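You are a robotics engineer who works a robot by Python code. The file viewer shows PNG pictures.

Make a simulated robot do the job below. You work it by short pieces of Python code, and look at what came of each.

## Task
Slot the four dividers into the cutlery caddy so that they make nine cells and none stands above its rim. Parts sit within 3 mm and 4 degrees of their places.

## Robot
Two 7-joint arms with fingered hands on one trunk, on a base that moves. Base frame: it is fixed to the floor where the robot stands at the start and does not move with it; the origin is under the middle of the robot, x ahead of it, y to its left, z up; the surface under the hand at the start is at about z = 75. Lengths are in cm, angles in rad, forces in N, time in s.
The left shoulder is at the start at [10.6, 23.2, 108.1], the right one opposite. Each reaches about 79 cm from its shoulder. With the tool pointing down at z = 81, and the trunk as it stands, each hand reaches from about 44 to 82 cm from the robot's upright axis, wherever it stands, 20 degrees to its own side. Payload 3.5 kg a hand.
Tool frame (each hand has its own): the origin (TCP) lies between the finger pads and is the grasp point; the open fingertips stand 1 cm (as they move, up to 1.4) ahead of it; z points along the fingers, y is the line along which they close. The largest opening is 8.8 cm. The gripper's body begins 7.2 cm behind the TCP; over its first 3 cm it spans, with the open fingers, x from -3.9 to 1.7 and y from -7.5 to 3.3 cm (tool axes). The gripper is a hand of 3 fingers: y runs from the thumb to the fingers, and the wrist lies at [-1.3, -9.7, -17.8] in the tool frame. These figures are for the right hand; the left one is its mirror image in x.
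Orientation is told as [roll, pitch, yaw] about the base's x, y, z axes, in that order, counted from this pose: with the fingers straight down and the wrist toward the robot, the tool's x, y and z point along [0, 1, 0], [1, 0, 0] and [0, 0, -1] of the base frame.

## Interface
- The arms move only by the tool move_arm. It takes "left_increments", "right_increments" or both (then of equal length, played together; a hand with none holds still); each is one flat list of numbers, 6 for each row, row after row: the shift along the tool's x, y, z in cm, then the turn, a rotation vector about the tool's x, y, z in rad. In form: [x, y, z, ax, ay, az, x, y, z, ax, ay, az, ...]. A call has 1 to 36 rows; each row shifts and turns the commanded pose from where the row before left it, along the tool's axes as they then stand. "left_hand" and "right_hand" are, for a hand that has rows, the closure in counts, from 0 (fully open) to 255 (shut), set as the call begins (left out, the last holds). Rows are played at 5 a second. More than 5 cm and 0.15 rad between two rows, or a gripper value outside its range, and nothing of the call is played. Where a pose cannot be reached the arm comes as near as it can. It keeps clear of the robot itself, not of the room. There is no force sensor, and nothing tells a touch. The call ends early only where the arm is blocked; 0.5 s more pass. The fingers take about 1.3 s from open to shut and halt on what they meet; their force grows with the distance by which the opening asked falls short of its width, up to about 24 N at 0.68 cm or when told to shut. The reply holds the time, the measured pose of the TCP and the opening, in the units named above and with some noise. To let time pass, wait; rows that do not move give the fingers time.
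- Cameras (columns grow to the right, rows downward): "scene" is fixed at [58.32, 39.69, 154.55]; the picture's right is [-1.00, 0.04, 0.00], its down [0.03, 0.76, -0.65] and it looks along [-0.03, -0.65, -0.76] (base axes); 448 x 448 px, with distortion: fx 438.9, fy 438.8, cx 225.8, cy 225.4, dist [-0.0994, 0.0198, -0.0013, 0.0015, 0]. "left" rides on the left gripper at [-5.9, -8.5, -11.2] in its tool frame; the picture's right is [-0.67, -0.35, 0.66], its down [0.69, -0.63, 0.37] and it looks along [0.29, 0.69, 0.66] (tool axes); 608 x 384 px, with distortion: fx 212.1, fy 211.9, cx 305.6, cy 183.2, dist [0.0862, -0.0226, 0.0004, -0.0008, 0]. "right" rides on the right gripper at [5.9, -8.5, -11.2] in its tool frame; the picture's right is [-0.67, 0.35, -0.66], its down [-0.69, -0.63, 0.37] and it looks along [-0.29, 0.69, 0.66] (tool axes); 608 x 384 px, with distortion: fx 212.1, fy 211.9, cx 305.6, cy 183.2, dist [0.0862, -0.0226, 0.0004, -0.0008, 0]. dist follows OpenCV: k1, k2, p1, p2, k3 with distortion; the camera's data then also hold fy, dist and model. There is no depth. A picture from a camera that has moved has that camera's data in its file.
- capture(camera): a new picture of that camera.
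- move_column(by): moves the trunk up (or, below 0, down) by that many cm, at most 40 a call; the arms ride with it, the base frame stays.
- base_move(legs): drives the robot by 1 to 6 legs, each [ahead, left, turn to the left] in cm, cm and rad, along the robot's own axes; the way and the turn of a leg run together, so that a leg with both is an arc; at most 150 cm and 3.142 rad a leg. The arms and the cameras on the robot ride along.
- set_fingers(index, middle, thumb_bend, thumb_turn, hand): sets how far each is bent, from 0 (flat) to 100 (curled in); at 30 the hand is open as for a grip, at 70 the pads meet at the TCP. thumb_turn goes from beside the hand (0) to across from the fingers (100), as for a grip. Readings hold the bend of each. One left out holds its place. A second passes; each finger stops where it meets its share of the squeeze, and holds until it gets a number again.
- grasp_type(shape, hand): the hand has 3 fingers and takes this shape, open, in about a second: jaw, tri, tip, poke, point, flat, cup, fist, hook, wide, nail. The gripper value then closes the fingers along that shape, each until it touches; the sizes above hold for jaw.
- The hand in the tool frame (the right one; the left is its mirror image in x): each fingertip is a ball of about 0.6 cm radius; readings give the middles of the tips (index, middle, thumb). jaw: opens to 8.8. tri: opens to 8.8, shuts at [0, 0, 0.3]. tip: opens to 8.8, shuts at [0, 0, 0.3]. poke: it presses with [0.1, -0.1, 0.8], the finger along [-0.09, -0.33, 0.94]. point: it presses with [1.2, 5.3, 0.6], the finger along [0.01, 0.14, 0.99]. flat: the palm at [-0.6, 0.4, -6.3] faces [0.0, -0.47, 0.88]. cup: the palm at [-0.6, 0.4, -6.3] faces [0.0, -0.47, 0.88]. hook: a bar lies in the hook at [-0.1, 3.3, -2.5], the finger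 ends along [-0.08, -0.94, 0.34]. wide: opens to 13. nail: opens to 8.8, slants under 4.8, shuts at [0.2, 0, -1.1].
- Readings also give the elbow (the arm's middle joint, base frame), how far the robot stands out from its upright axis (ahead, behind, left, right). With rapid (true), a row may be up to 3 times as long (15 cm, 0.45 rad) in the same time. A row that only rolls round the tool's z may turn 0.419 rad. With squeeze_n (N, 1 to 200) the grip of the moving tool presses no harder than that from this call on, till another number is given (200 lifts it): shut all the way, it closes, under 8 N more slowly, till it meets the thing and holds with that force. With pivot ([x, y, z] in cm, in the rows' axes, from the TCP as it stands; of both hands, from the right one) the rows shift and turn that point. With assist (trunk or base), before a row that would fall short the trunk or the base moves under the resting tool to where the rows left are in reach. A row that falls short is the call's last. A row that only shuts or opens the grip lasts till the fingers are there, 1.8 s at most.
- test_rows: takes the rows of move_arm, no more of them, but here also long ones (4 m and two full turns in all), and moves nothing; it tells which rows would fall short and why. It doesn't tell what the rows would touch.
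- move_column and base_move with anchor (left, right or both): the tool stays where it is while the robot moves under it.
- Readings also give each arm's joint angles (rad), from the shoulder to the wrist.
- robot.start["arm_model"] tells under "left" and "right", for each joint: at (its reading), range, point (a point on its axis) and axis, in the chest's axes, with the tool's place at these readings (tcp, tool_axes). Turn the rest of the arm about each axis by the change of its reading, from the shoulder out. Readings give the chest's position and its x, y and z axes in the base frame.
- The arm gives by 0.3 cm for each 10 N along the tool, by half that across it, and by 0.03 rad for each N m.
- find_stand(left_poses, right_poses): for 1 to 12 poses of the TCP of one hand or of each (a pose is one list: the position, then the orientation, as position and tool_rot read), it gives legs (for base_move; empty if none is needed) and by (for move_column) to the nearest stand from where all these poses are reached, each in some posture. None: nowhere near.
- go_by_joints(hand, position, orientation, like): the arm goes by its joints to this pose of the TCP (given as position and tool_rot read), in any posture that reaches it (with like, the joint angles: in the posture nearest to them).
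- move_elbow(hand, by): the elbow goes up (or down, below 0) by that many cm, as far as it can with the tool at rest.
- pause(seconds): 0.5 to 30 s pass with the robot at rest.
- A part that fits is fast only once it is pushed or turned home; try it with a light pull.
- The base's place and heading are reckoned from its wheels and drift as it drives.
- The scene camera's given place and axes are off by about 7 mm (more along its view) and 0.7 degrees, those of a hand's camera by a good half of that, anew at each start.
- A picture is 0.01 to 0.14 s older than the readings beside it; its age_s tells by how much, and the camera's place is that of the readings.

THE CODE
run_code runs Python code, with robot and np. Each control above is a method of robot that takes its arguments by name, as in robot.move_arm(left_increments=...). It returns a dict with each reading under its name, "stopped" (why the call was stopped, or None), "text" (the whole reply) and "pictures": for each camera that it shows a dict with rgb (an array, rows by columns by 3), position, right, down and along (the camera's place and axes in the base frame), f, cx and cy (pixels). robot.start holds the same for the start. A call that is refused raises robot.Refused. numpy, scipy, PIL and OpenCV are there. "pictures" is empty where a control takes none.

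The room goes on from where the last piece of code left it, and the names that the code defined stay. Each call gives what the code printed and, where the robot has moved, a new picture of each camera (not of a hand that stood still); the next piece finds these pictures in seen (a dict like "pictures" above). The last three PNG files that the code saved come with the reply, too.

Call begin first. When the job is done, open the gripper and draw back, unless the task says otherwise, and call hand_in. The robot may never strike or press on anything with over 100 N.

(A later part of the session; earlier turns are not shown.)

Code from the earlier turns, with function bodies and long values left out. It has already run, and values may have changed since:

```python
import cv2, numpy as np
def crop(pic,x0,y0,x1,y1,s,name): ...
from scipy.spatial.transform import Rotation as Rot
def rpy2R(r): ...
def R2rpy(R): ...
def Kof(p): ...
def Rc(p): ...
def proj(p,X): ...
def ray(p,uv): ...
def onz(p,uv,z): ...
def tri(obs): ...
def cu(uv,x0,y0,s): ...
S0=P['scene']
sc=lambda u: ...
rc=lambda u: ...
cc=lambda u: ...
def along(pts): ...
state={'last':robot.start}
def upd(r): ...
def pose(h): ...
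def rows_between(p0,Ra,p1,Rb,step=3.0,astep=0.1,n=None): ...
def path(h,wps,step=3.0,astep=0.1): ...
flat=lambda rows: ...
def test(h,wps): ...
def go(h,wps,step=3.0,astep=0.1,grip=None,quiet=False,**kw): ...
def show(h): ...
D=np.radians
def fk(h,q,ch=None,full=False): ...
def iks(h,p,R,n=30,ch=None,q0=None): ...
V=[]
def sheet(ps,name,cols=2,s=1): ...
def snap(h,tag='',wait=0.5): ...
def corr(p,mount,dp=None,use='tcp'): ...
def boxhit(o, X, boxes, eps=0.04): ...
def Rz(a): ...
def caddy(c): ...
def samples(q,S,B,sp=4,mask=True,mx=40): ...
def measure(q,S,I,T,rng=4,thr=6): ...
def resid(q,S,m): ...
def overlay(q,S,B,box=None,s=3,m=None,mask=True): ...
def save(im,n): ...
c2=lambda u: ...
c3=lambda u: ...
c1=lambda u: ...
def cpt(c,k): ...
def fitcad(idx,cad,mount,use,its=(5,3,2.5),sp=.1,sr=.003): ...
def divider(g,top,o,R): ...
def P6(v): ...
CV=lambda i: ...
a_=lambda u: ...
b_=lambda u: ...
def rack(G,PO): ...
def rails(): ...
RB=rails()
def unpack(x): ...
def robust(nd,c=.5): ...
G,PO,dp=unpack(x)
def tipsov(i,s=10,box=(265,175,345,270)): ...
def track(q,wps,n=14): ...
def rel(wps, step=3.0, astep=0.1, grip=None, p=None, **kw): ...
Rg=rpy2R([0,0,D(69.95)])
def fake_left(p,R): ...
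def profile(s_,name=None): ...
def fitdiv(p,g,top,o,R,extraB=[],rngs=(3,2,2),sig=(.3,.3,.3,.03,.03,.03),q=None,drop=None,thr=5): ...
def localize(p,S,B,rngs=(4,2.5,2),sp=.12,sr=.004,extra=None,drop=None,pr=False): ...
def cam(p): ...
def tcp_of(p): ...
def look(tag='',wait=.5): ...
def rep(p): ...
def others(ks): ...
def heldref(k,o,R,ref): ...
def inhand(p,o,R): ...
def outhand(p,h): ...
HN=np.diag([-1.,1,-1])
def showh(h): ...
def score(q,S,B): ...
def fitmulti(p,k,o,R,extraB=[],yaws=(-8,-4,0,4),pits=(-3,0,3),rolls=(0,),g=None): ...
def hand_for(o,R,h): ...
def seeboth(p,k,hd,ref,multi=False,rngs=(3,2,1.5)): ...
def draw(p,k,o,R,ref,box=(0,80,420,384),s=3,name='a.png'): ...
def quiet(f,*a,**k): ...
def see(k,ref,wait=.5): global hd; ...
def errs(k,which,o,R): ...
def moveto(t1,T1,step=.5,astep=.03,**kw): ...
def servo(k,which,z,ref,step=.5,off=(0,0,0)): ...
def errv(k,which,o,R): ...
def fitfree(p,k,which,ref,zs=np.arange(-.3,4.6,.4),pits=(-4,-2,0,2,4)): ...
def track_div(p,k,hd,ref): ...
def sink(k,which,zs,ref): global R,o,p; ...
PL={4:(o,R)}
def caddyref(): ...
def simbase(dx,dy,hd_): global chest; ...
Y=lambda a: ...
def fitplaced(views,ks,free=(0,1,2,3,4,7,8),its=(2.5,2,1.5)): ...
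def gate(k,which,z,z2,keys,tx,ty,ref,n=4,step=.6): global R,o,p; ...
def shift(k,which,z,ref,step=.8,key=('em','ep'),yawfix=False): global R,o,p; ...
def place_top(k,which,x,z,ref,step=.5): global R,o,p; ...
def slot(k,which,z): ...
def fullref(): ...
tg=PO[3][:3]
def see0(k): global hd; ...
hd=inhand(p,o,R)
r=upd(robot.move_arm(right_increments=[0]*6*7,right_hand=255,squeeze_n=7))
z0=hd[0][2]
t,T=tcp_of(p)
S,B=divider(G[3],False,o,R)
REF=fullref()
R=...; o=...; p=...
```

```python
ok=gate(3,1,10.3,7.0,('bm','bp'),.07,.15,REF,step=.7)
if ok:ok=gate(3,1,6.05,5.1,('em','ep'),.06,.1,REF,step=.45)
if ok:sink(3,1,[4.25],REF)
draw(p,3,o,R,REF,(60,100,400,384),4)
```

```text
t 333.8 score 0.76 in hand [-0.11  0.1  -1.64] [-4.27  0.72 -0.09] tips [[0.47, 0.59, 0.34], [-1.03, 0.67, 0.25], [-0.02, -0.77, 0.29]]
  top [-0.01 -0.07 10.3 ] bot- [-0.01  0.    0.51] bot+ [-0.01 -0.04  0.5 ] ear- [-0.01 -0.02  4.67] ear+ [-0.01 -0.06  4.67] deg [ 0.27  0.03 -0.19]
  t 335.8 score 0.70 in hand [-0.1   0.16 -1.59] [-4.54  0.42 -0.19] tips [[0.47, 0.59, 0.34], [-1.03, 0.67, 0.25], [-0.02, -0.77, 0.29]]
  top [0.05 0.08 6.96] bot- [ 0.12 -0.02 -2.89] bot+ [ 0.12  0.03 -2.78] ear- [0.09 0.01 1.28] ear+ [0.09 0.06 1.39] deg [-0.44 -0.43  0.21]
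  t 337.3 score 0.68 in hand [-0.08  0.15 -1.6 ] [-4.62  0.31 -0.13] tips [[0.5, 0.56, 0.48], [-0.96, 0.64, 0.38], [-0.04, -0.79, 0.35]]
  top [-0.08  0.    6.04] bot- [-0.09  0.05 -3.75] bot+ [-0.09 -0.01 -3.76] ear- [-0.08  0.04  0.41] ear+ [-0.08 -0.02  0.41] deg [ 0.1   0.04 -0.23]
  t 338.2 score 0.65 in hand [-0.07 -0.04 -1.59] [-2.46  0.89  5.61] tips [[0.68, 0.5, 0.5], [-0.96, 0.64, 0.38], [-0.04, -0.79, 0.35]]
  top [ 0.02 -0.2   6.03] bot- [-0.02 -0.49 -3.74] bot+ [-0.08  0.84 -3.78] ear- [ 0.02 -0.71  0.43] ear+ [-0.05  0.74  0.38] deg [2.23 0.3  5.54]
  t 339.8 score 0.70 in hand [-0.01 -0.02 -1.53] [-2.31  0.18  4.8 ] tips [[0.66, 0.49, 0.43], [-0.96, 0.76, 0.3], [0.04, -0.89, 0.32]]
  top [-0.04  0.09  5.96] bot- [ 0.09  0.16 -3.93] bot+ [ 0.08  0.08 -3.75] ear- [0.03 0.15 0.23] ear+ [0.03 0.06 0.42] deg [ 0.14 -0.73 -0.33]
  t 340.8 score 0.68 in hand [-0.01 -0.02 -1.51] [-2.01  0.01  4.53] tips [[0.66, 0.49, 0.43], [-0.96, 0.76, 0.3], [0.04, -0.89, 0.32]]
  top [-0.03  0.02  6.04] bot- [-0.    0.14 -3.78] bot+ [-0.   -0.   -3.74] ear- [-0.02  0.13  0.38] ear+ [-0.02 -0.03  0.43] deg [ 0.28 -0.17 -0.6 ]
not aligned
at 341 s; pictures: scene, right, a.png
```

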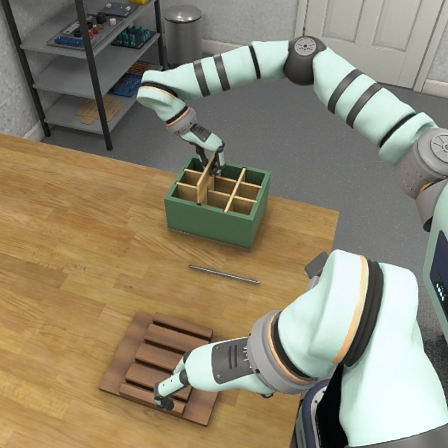

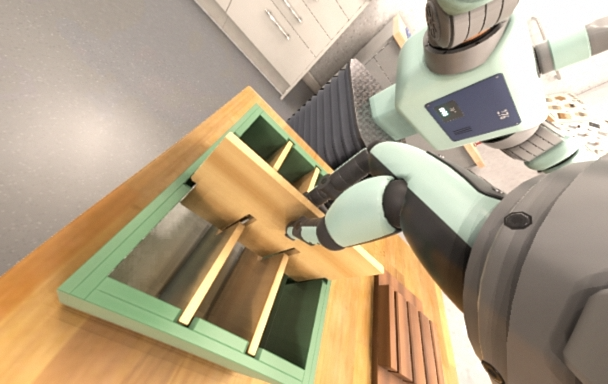

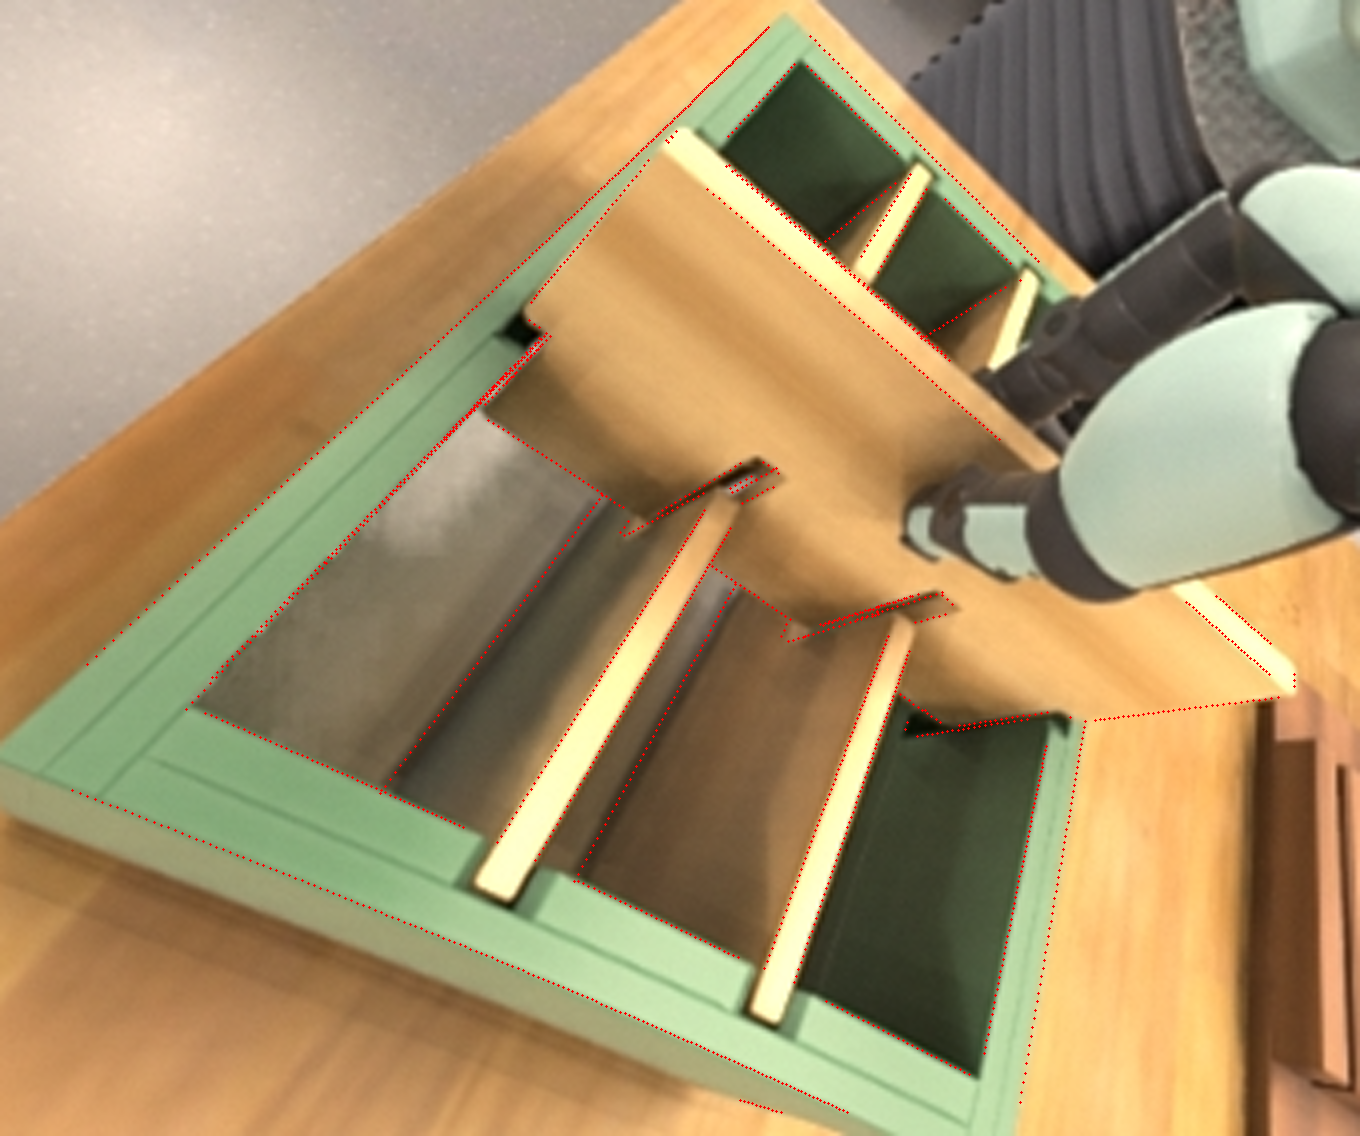

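```python
sink(3,1,[5.1,4.25],REF)
draw(p,3,o,R,REF,(60,100,400,384),4)
```

```text
t 342.0 score 0.69 in hand [-0.01 -0.02 -1.5 ] [-1.88  0.03  4.57] tips [[0.66, 0.49, 0.43], [-0.96, 0.76, 0.3], [0.04, -0.89, 0.32]]
  top [0.01 0.03 5.1 ] bot- [ 0.07  0.04 -4.75] bot+ [ 0.07  0.03 -4.66] ear- [ 0.05  0.04 -0.58] ear+ [ 0.05  0.02 -0.49] deg [ 0.02 -0.37 -0.08]
   dp [-0.08 -0.08  0.1 ]
  t 343.3 score 0.64 in hand [-0.03 -0.18 -1.66] [-1.04  0.93  4.72] tips [[0.66, 0.49, 0.43], [-0.98, 0.5, 0.32], [0.04, -0.89, 0.32]]
  top [-0.02 -0.17  4.39] bot- [-0.18 -0.11 -5.3 ] bot+ [-0.19  0.03 -5.52] ear- [-0.11 -0.17 -1.12] ear+ [-0.12 -0.02 -1.36] deg [0.76 0.93 0.58]
   dp [-0.05 -0.12  0.02]
at 343 s; pictures: scene, right, a.png
```

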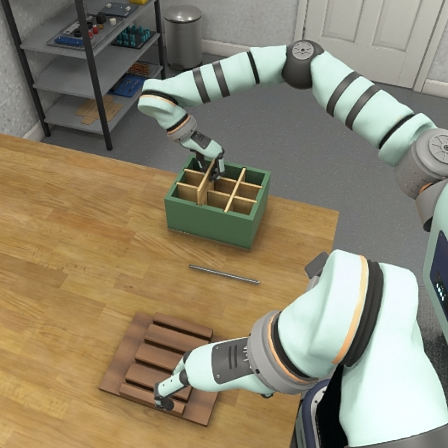

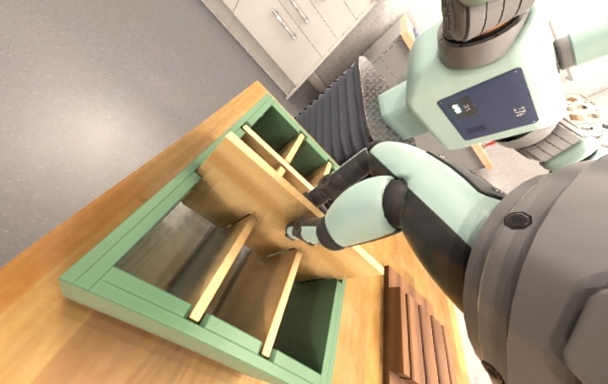

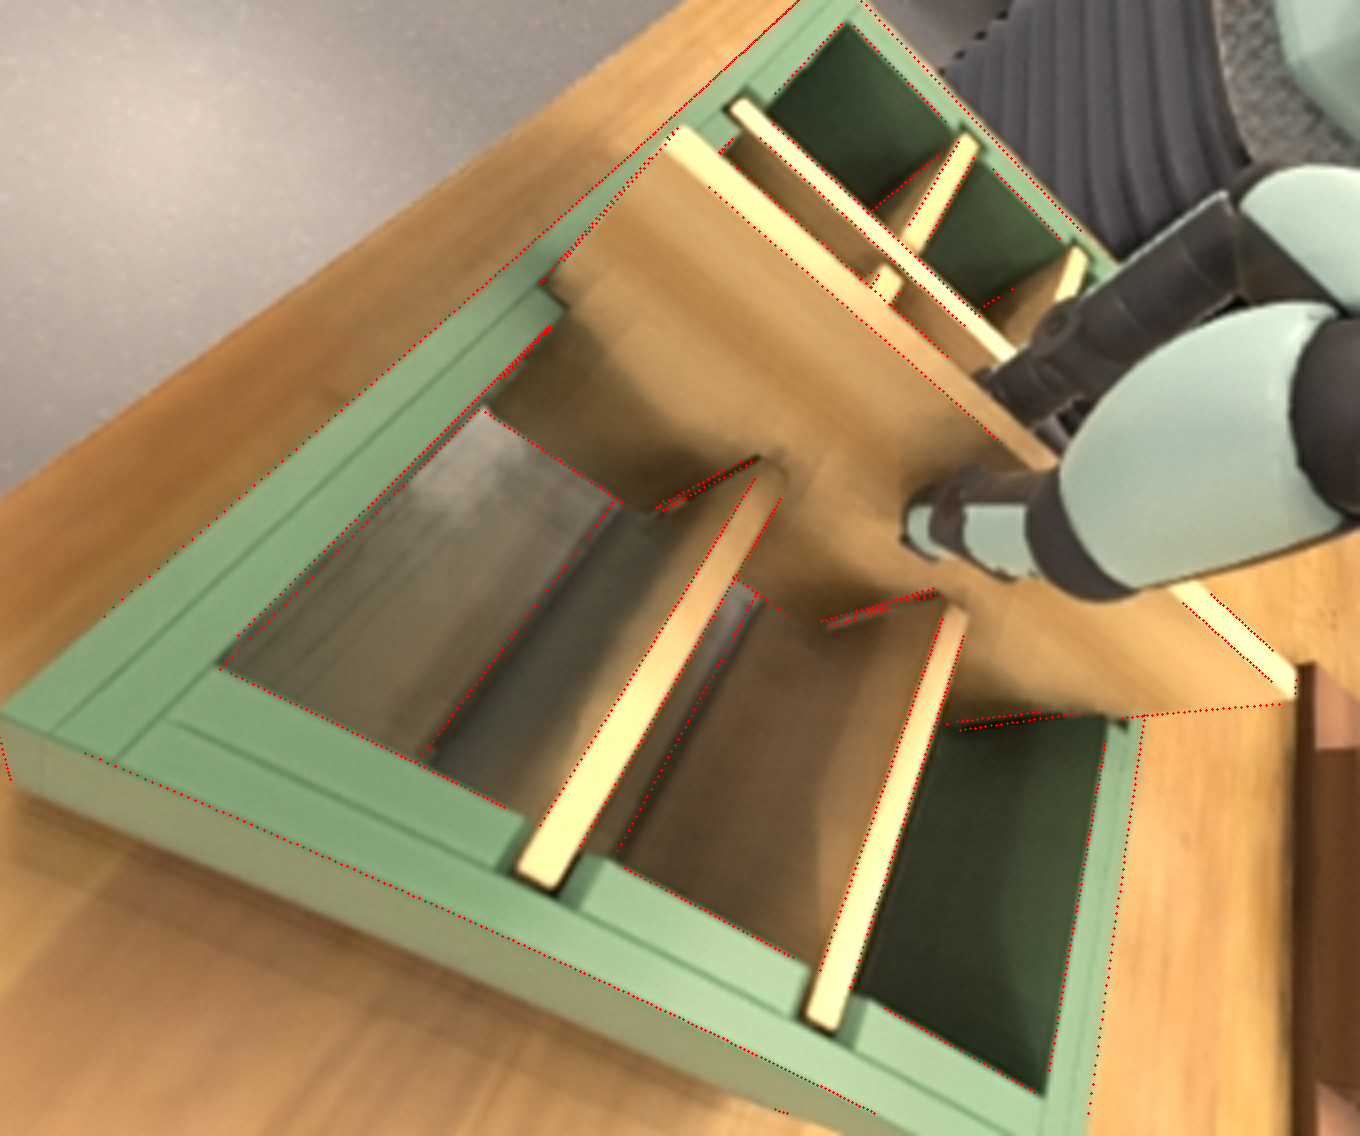

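```python
hkeep=(np.array([-.01,-.03,-1.52]),HN@Rot.from_rotvec(D([-1.8,.15,4.6])).as_matrix())
hd=hkeep;o,R=outhand(p,hd);errs(3,1,o,R)
for z in(3.2,2.0,1.0,.2,-.3):
    hd=hkeep;o,R=outhand(state['view'],hd);e=errv(3,1,o,R);so,sR=slot(3,1,0);t,T=tcp_of(state['view']);m=(e['em']+e['ep'])/2
    moveto(t+sR@[-m[0],-m[1],z-e['top'][2]],T,step=.5)
    p,o,R=see(3,REF);errs(3,1,o,R);print('   dp',p['dp'][:3])
    if state['score']<.5 or abs(errv(3,1,o,R)['top'][2]-z)>.35:print('stopped');break
draw(p,3,o,R,REF,(40,40,400,384),3)
```

```text
top [-0.03 -0.02  4.25] bot- [-0.06 -0.07 -5.53] bot+ [-0.06  0.03 -5.57] ear- [-0.05 -0.08 -1.36] ear+ [-0.05  0.04 -1.41] deg [-0.03  0.18  0.44]
  t 344.9 score 0.74 in hand [ 0.01  0.   -1.45] [-1.46 -0.26  3.78] tips [[0.66, 0.49, 0.43], [-0.98, 0.5, 0.32], [0.04, -0.89, 0.32]]
  top [ 0.01 -0.    3.12] bot- [ 0.05  0.1  -6.71] bot+ [ 0.05  0.01 -6.65] ear- [ 0.03  0.08 -2.54] ear+ [ 0.03 -0.02 -2.48] deg [ 0.31 -0.24 -0.37]
   dp [-0.05 -0.2   0.1 ]
  t 346.4 score 0.80 in hand [ 0.03 -0.01 -1.46] [-1.59 -0.21  4.  ] tips [[0.66, 0.49, 0.43], [-0.98, 0.5, 0.32], [0.04, -0.89, 0.32]]
  top [0.04 0.05 1.89] bot- [ 0.1   0.1  -7.95] bot+ [ 0.1   0.06 -7.86] ear- [ 0.07  0.09 -3.78] ear+ [ 0.07  0.04 -3.69] deg [ 0.19 -0.35 -0.16]
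   dp [-0.01 -0.06  0.01]
  t 347.6 score 0.74 in hand [ 0.01 -0.01 -1.46] [-1.6  -0.28  3.93] tips [[0.66, 0.49, 0.43], [-0.98, 0.5, 0.32], [0.04, -0.89, 0.32]]
  top [-0.03  0.03  1.  ] bot- [-0.01  0.08 -8.81] bot+ [-0.01  0.02 -8.78] ear- [-0.02  0.08 -4.64] ear+ [-0.02  0.01 -4.61] deg [ 0.15 -0.12 -0.26]
   dp [-0.04 -0.09  0.12]
  t 348.8 score 0.77 in hand [-0.   -0.07 -1.52] [-1.39 -0.27  3.97] tips [[0.66, 0.49, 0.43], [-0.98, 0.5, 0.32], [0.04, -0.89, 0.32]]
  top [-0.   -0.02  0.18] bot- [ 0.01  0.07 -9.63] bot+ [ 0.01  0.02 -9.61] ear- [ 0.    0.05 -5.46] ear+ [ 0.   -0.01 -5.44] deg [ 0.37 -0.09 -0.21]
   dp [-0.09 -0.13  0.19]
  t 349.7 score 0.85 in hand [-0.02 -0.01 -1.5 ] [-1.59 -0.08  4.25] tips [[0.66, 0.49, 0.43], [-0.98, 0.5, 0.32], [0.11, -0.89, 0.31]]
  top [ 0.07  0.01 -0.18] bot- [ 0.09  0.04 -9.99] bot+ [ 0.09  0.05 -9.97] ear- [ 0.08  0.02 -5.82] ear+ [ 0.08  0.04 -5.8 ] deg [ 0.2  -0.09  0.06]
   dp [ 0.03 -0.12 -0.1 ]
at 350 s; pictures: scene, right, a.png
```

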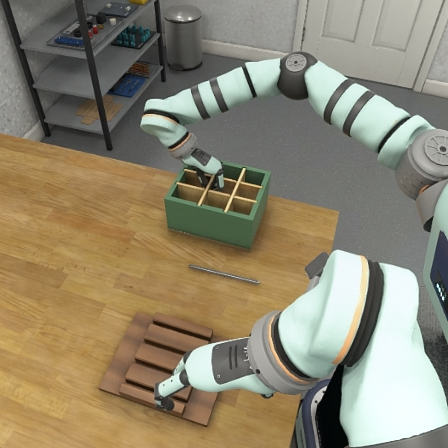

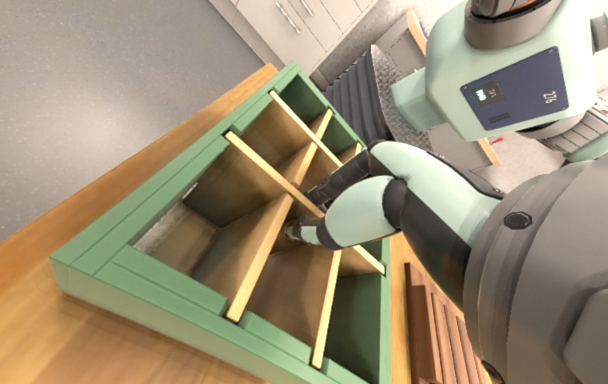

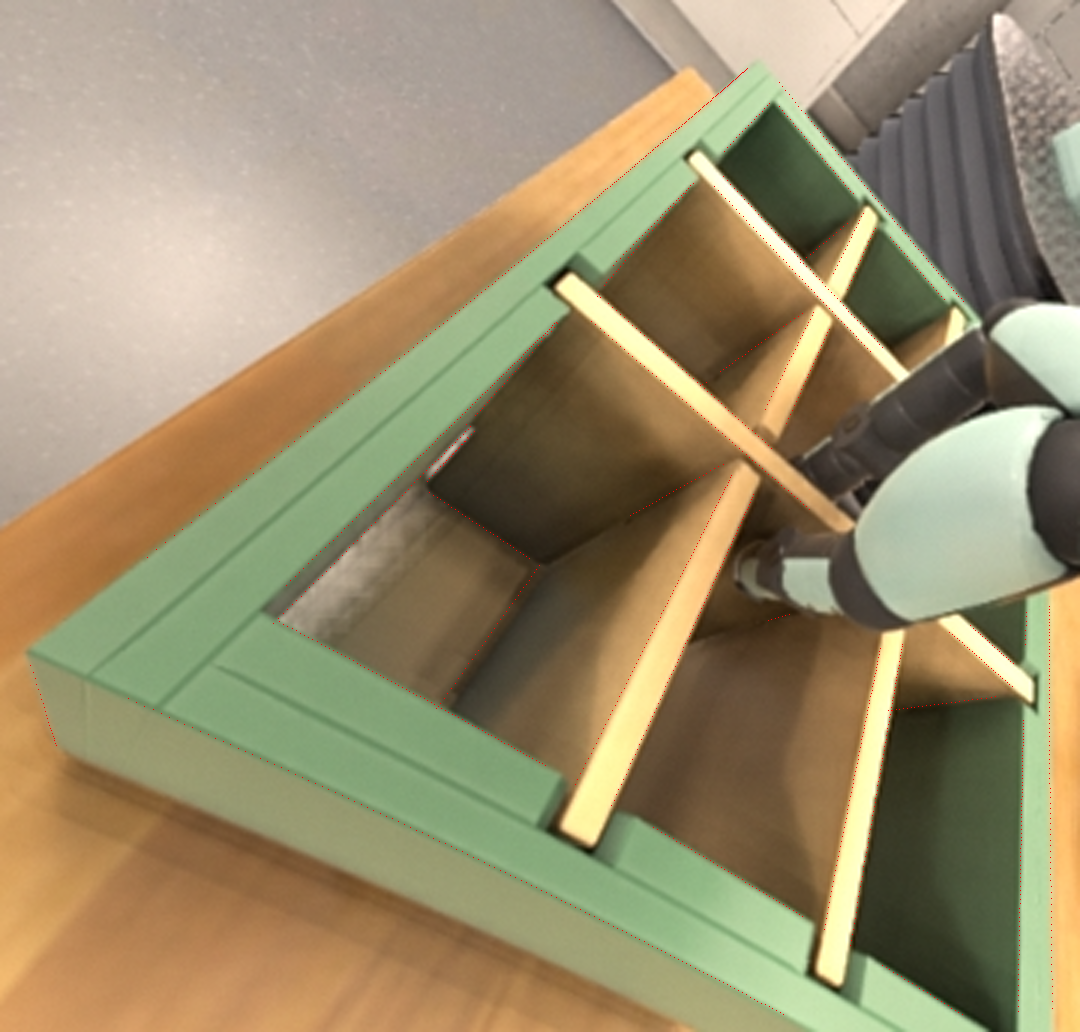

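```python
t,T=tcp_of(p);moveto(t-[0,0,.15],T,step=.2)
r=upd(robot.move_arm(right_increments=[0]*6*2,right_hand=212));print(r['right_finger_gap'])
PL[3]=(o,R);state['ref']=caddyref();p=look();t,T=tcp_of(p)
p=rel([(t+[0,0,7],T)],step=1)
i4=len(V)
p=rel([((58,-31,98),Y(160))],step=2)
go('right',[((55,-27,97),Y(205))]);look()
go('right',[((55,-25,93),Y(245))]);look()
go('right',[((55,-27,98),Y(190)),((56,-28,98),Y(120))]);look()
go('right',[((58,-38,94),Y(75))]);look()
S,B,out=fitplaced(V[i4:],[4,2,1,3],free=())
for k,w in((4,0),(2,1),(1,0),(3,1)):PL[k]=out[k][:2];errs(k,w,*PL[k])
for p in V[i4:]:print(p['dp'][:3])
crop(V[i4+1],20,100,320,360,4,'a.png');crop(V[-1],0,60,330,340,4,'b.png')
```

```text
1.55
tcp [ 57.41 -33.21  91.12] [  0.17  -1.81 155.85] err [-0.03  0.07  0.05] [-0.01  0.05  0.02] gap 1.46 q [ 1.89  1.36 -1.88  1.18 -1.75  2.45 -0.4 ] 
tcp [ 58.01 -31.02  97.99] [  0.15   0.12 159.96] err [ 0.01 -0.02 -0.01] [-0.18 -0.06 -0.04] gap 1.46 q [ 2.1   1.34 -1.97  1.2  -1.86  2.65 -0.54] 
right t 358.6 [54.95, -26.94, 97.02] [-0.002, 0.002, -2.701] gap 1.46 q [2.278, 1.335, -2.075, 1.635, -2.026, 2.529, -0.887] elb [37.51, -34.06, 121.33]
right t 361.6 [55.07, -25.22, 93.08] [-0.001, -0.001, -2.012] gap 1.46 q [2.265, 1.323, -2.073, 1.93, -2.173, 2.25, -1.072] elb [37.88, -33.88, 121.17]
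right t 367.3 [56.04, -27.99, 98.01] [0.0, -0.004, 2.098] gap 1.46 q [1.881, 1.581, -1.606, 1.45, -1.375, 2.122, 0.592] elb [33.26, -39.59, 116.19]
right t 370.5 [58.15, -37.91, 94.08] [-0.007, 0.002, 1.306] gap 1.46 q [1.672, 1.759, -1.578, 1.342, -1.1, 1.625, 1.15] elb [28.04, -42.5, 114.89]
  top [-0.01  0.   -0.12] bot- [-0.   -0.16 -9.92] bot+ [-0.   -0.15 -9.91] ear- [-0.   -0.1  -5.75] ear+ [-0.   -0.08 -5.74] deg [-0.91 -0.02  0.05]
  top [-0.02 -0.01 -0.12] bot- [-0.02  0.18 -9.92] bot+ [-0.02  0.18 -9.92] ear- [-0.02  0.1  -5.75] ear+ [-0.02  0.1  -5.75] deg [ 1.1  -0.    0.02]
  top [ 0.09  0.04 -0.13] bot- [ 0.06  0.07 -9.91] bot+ [ 0.06  0.08 -9.95] ear- [ 0.07  0.05 -5.74] ear+ [ 0.07  0.07 -5.79] deg [0.2  0.18 0.07]
  top [ 0.13 -0.04 -0.13] bot- [ 0.09 -0.02 -9.9 ] bot+ [ 0.09 -0.01 -9.95] ear- [ 0.11 -0.03 -5.73] ear+ [ 0.11 -0.01 -5.79] deg [0.13 0.23 0.07]
[ 0.08 -0.02  0.07]
[ 0.02 -0.05  0.04]
[ 0.06 -0.04  0.  ]
[-0.02 -0.    0.06]
[ 0.02 -0.05  0.08]
at 371 s; pictures: scene, right, a.png, b.png
```

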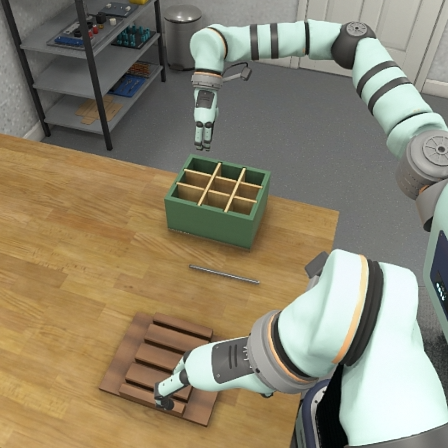

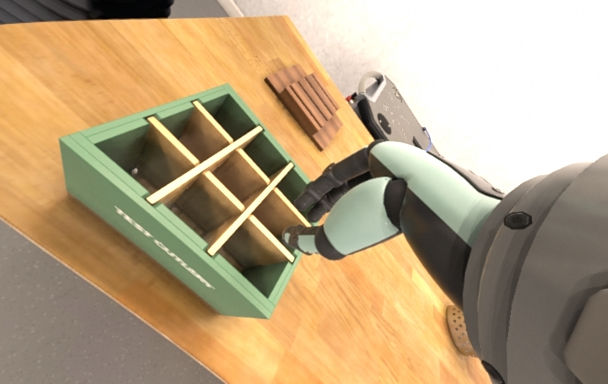

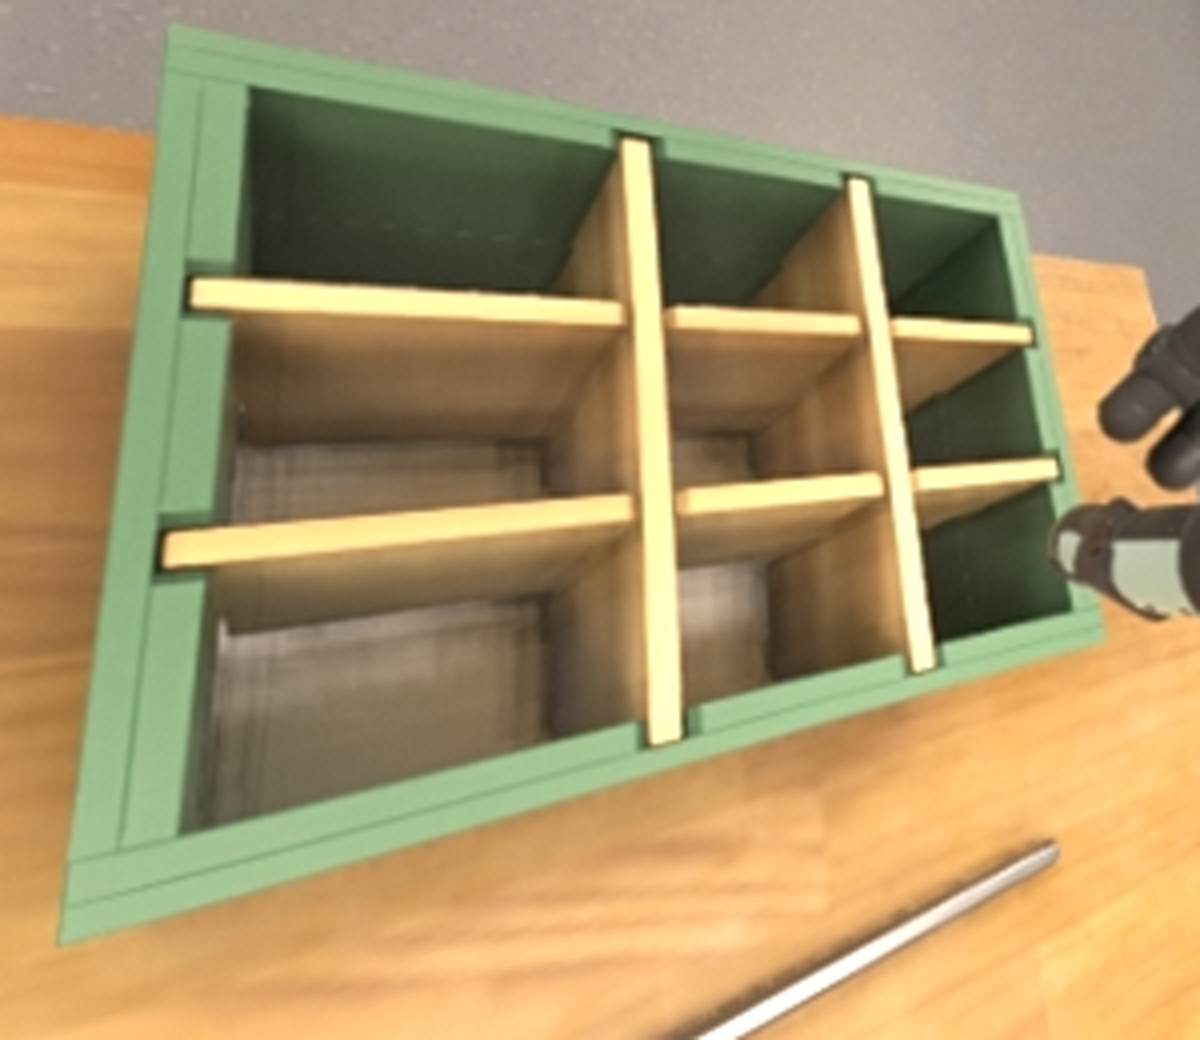

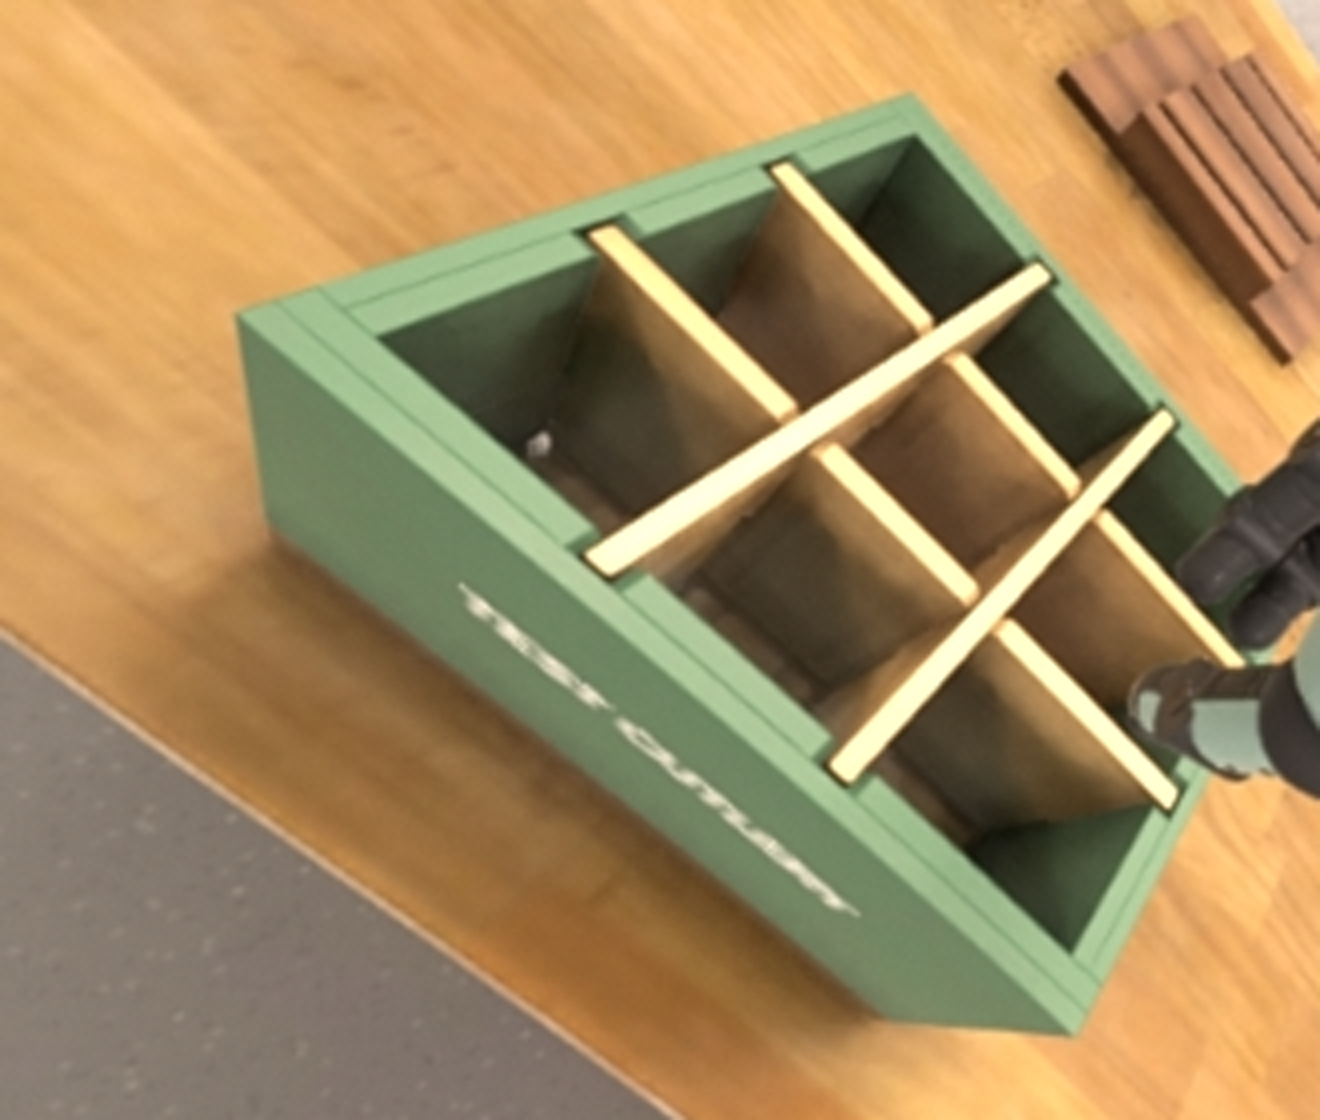

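```python
state['ref']=None
go('right',[((58,-38,104),Y(75))])
go('right',[((54,-22,112),Y(75))],grip=0)
upd(robot.pause(seconds=2));sv=snap('scene','',0)
save(np.hstack([cv2.resize(x['rgb'][140:440,85:300],None,fx=3,fy=3,interpolation=cv2.INTER_CUBIC) for x in(S0,sv)]),'a.png')
print(state['last']['right_finger_gap'],state['last']['left_position'])
```

```text
right t 372.3 [57.92, -38.0, 103.92] [0.001, 0.001, 1.313] gap 1.46 q [1.913, 1.74, -1.555, 1.213, -1.316, 1.969, 1.133] elb [28.68, -41.49, 116.81]
right t 374.2 [53.91, -22.0, 112.08] [0.001, 0.001, 1.313] gap 8.09 q [2.063, 1.754, -1.323, 1.702, -1.271, 1.798, 1.813] elb [27.42, -41.05, 118.86]
8.09 [58.05, 23.6, 110.45]
at 377 s; pictures: scene, right, a.png
```

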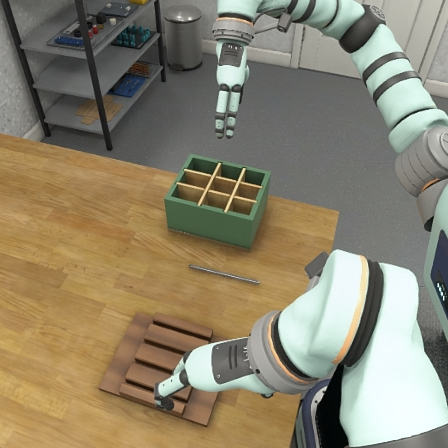

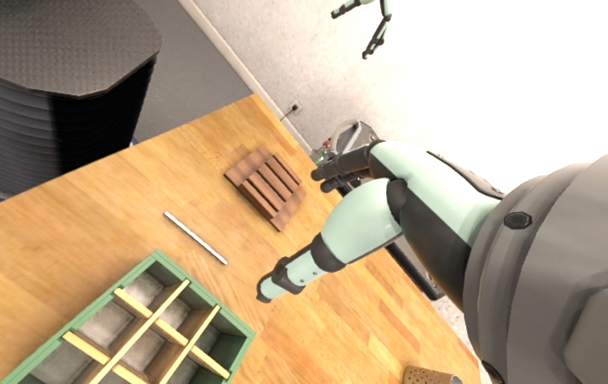

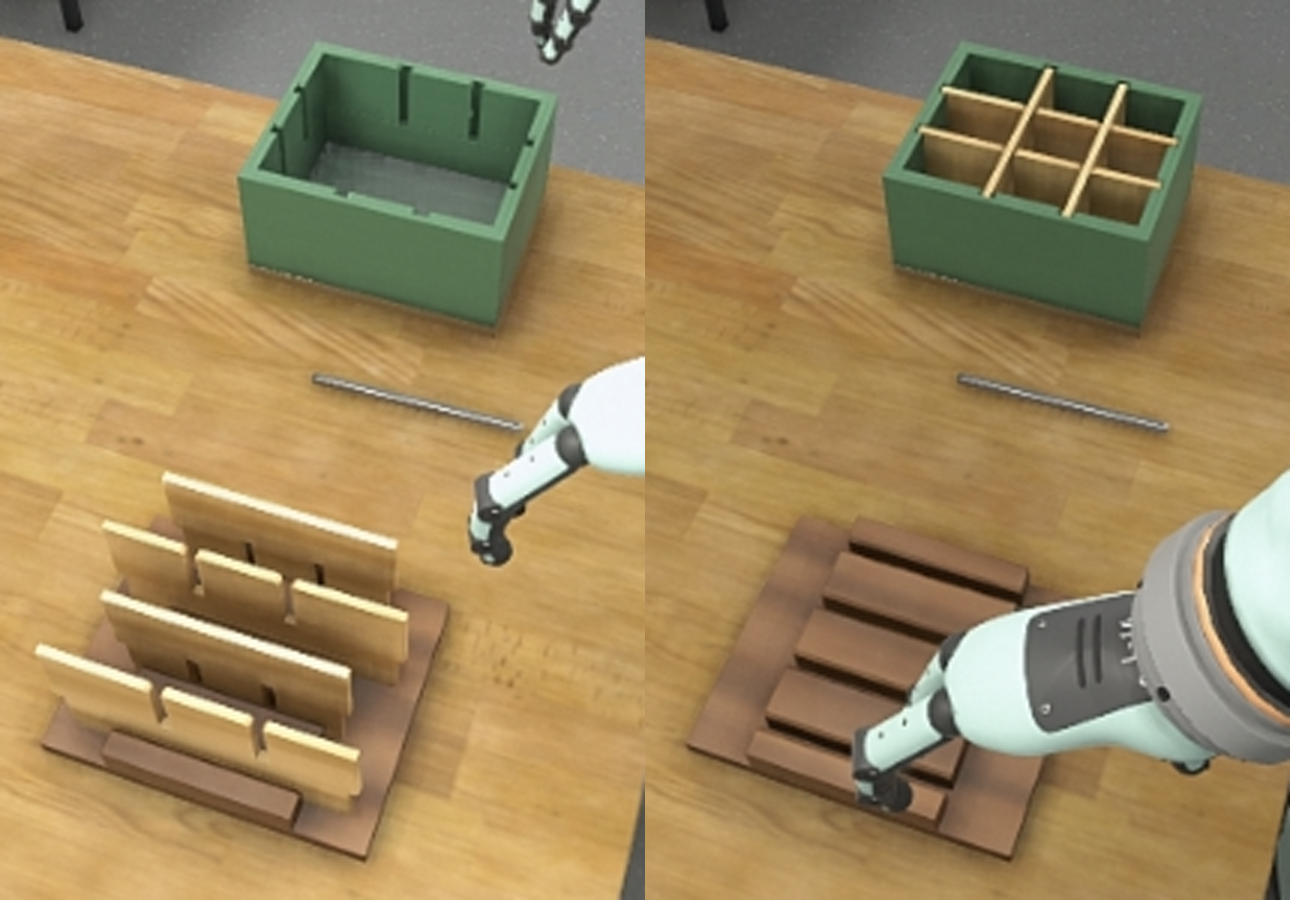

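Request:
hand_in()

```text
Handed in.
```

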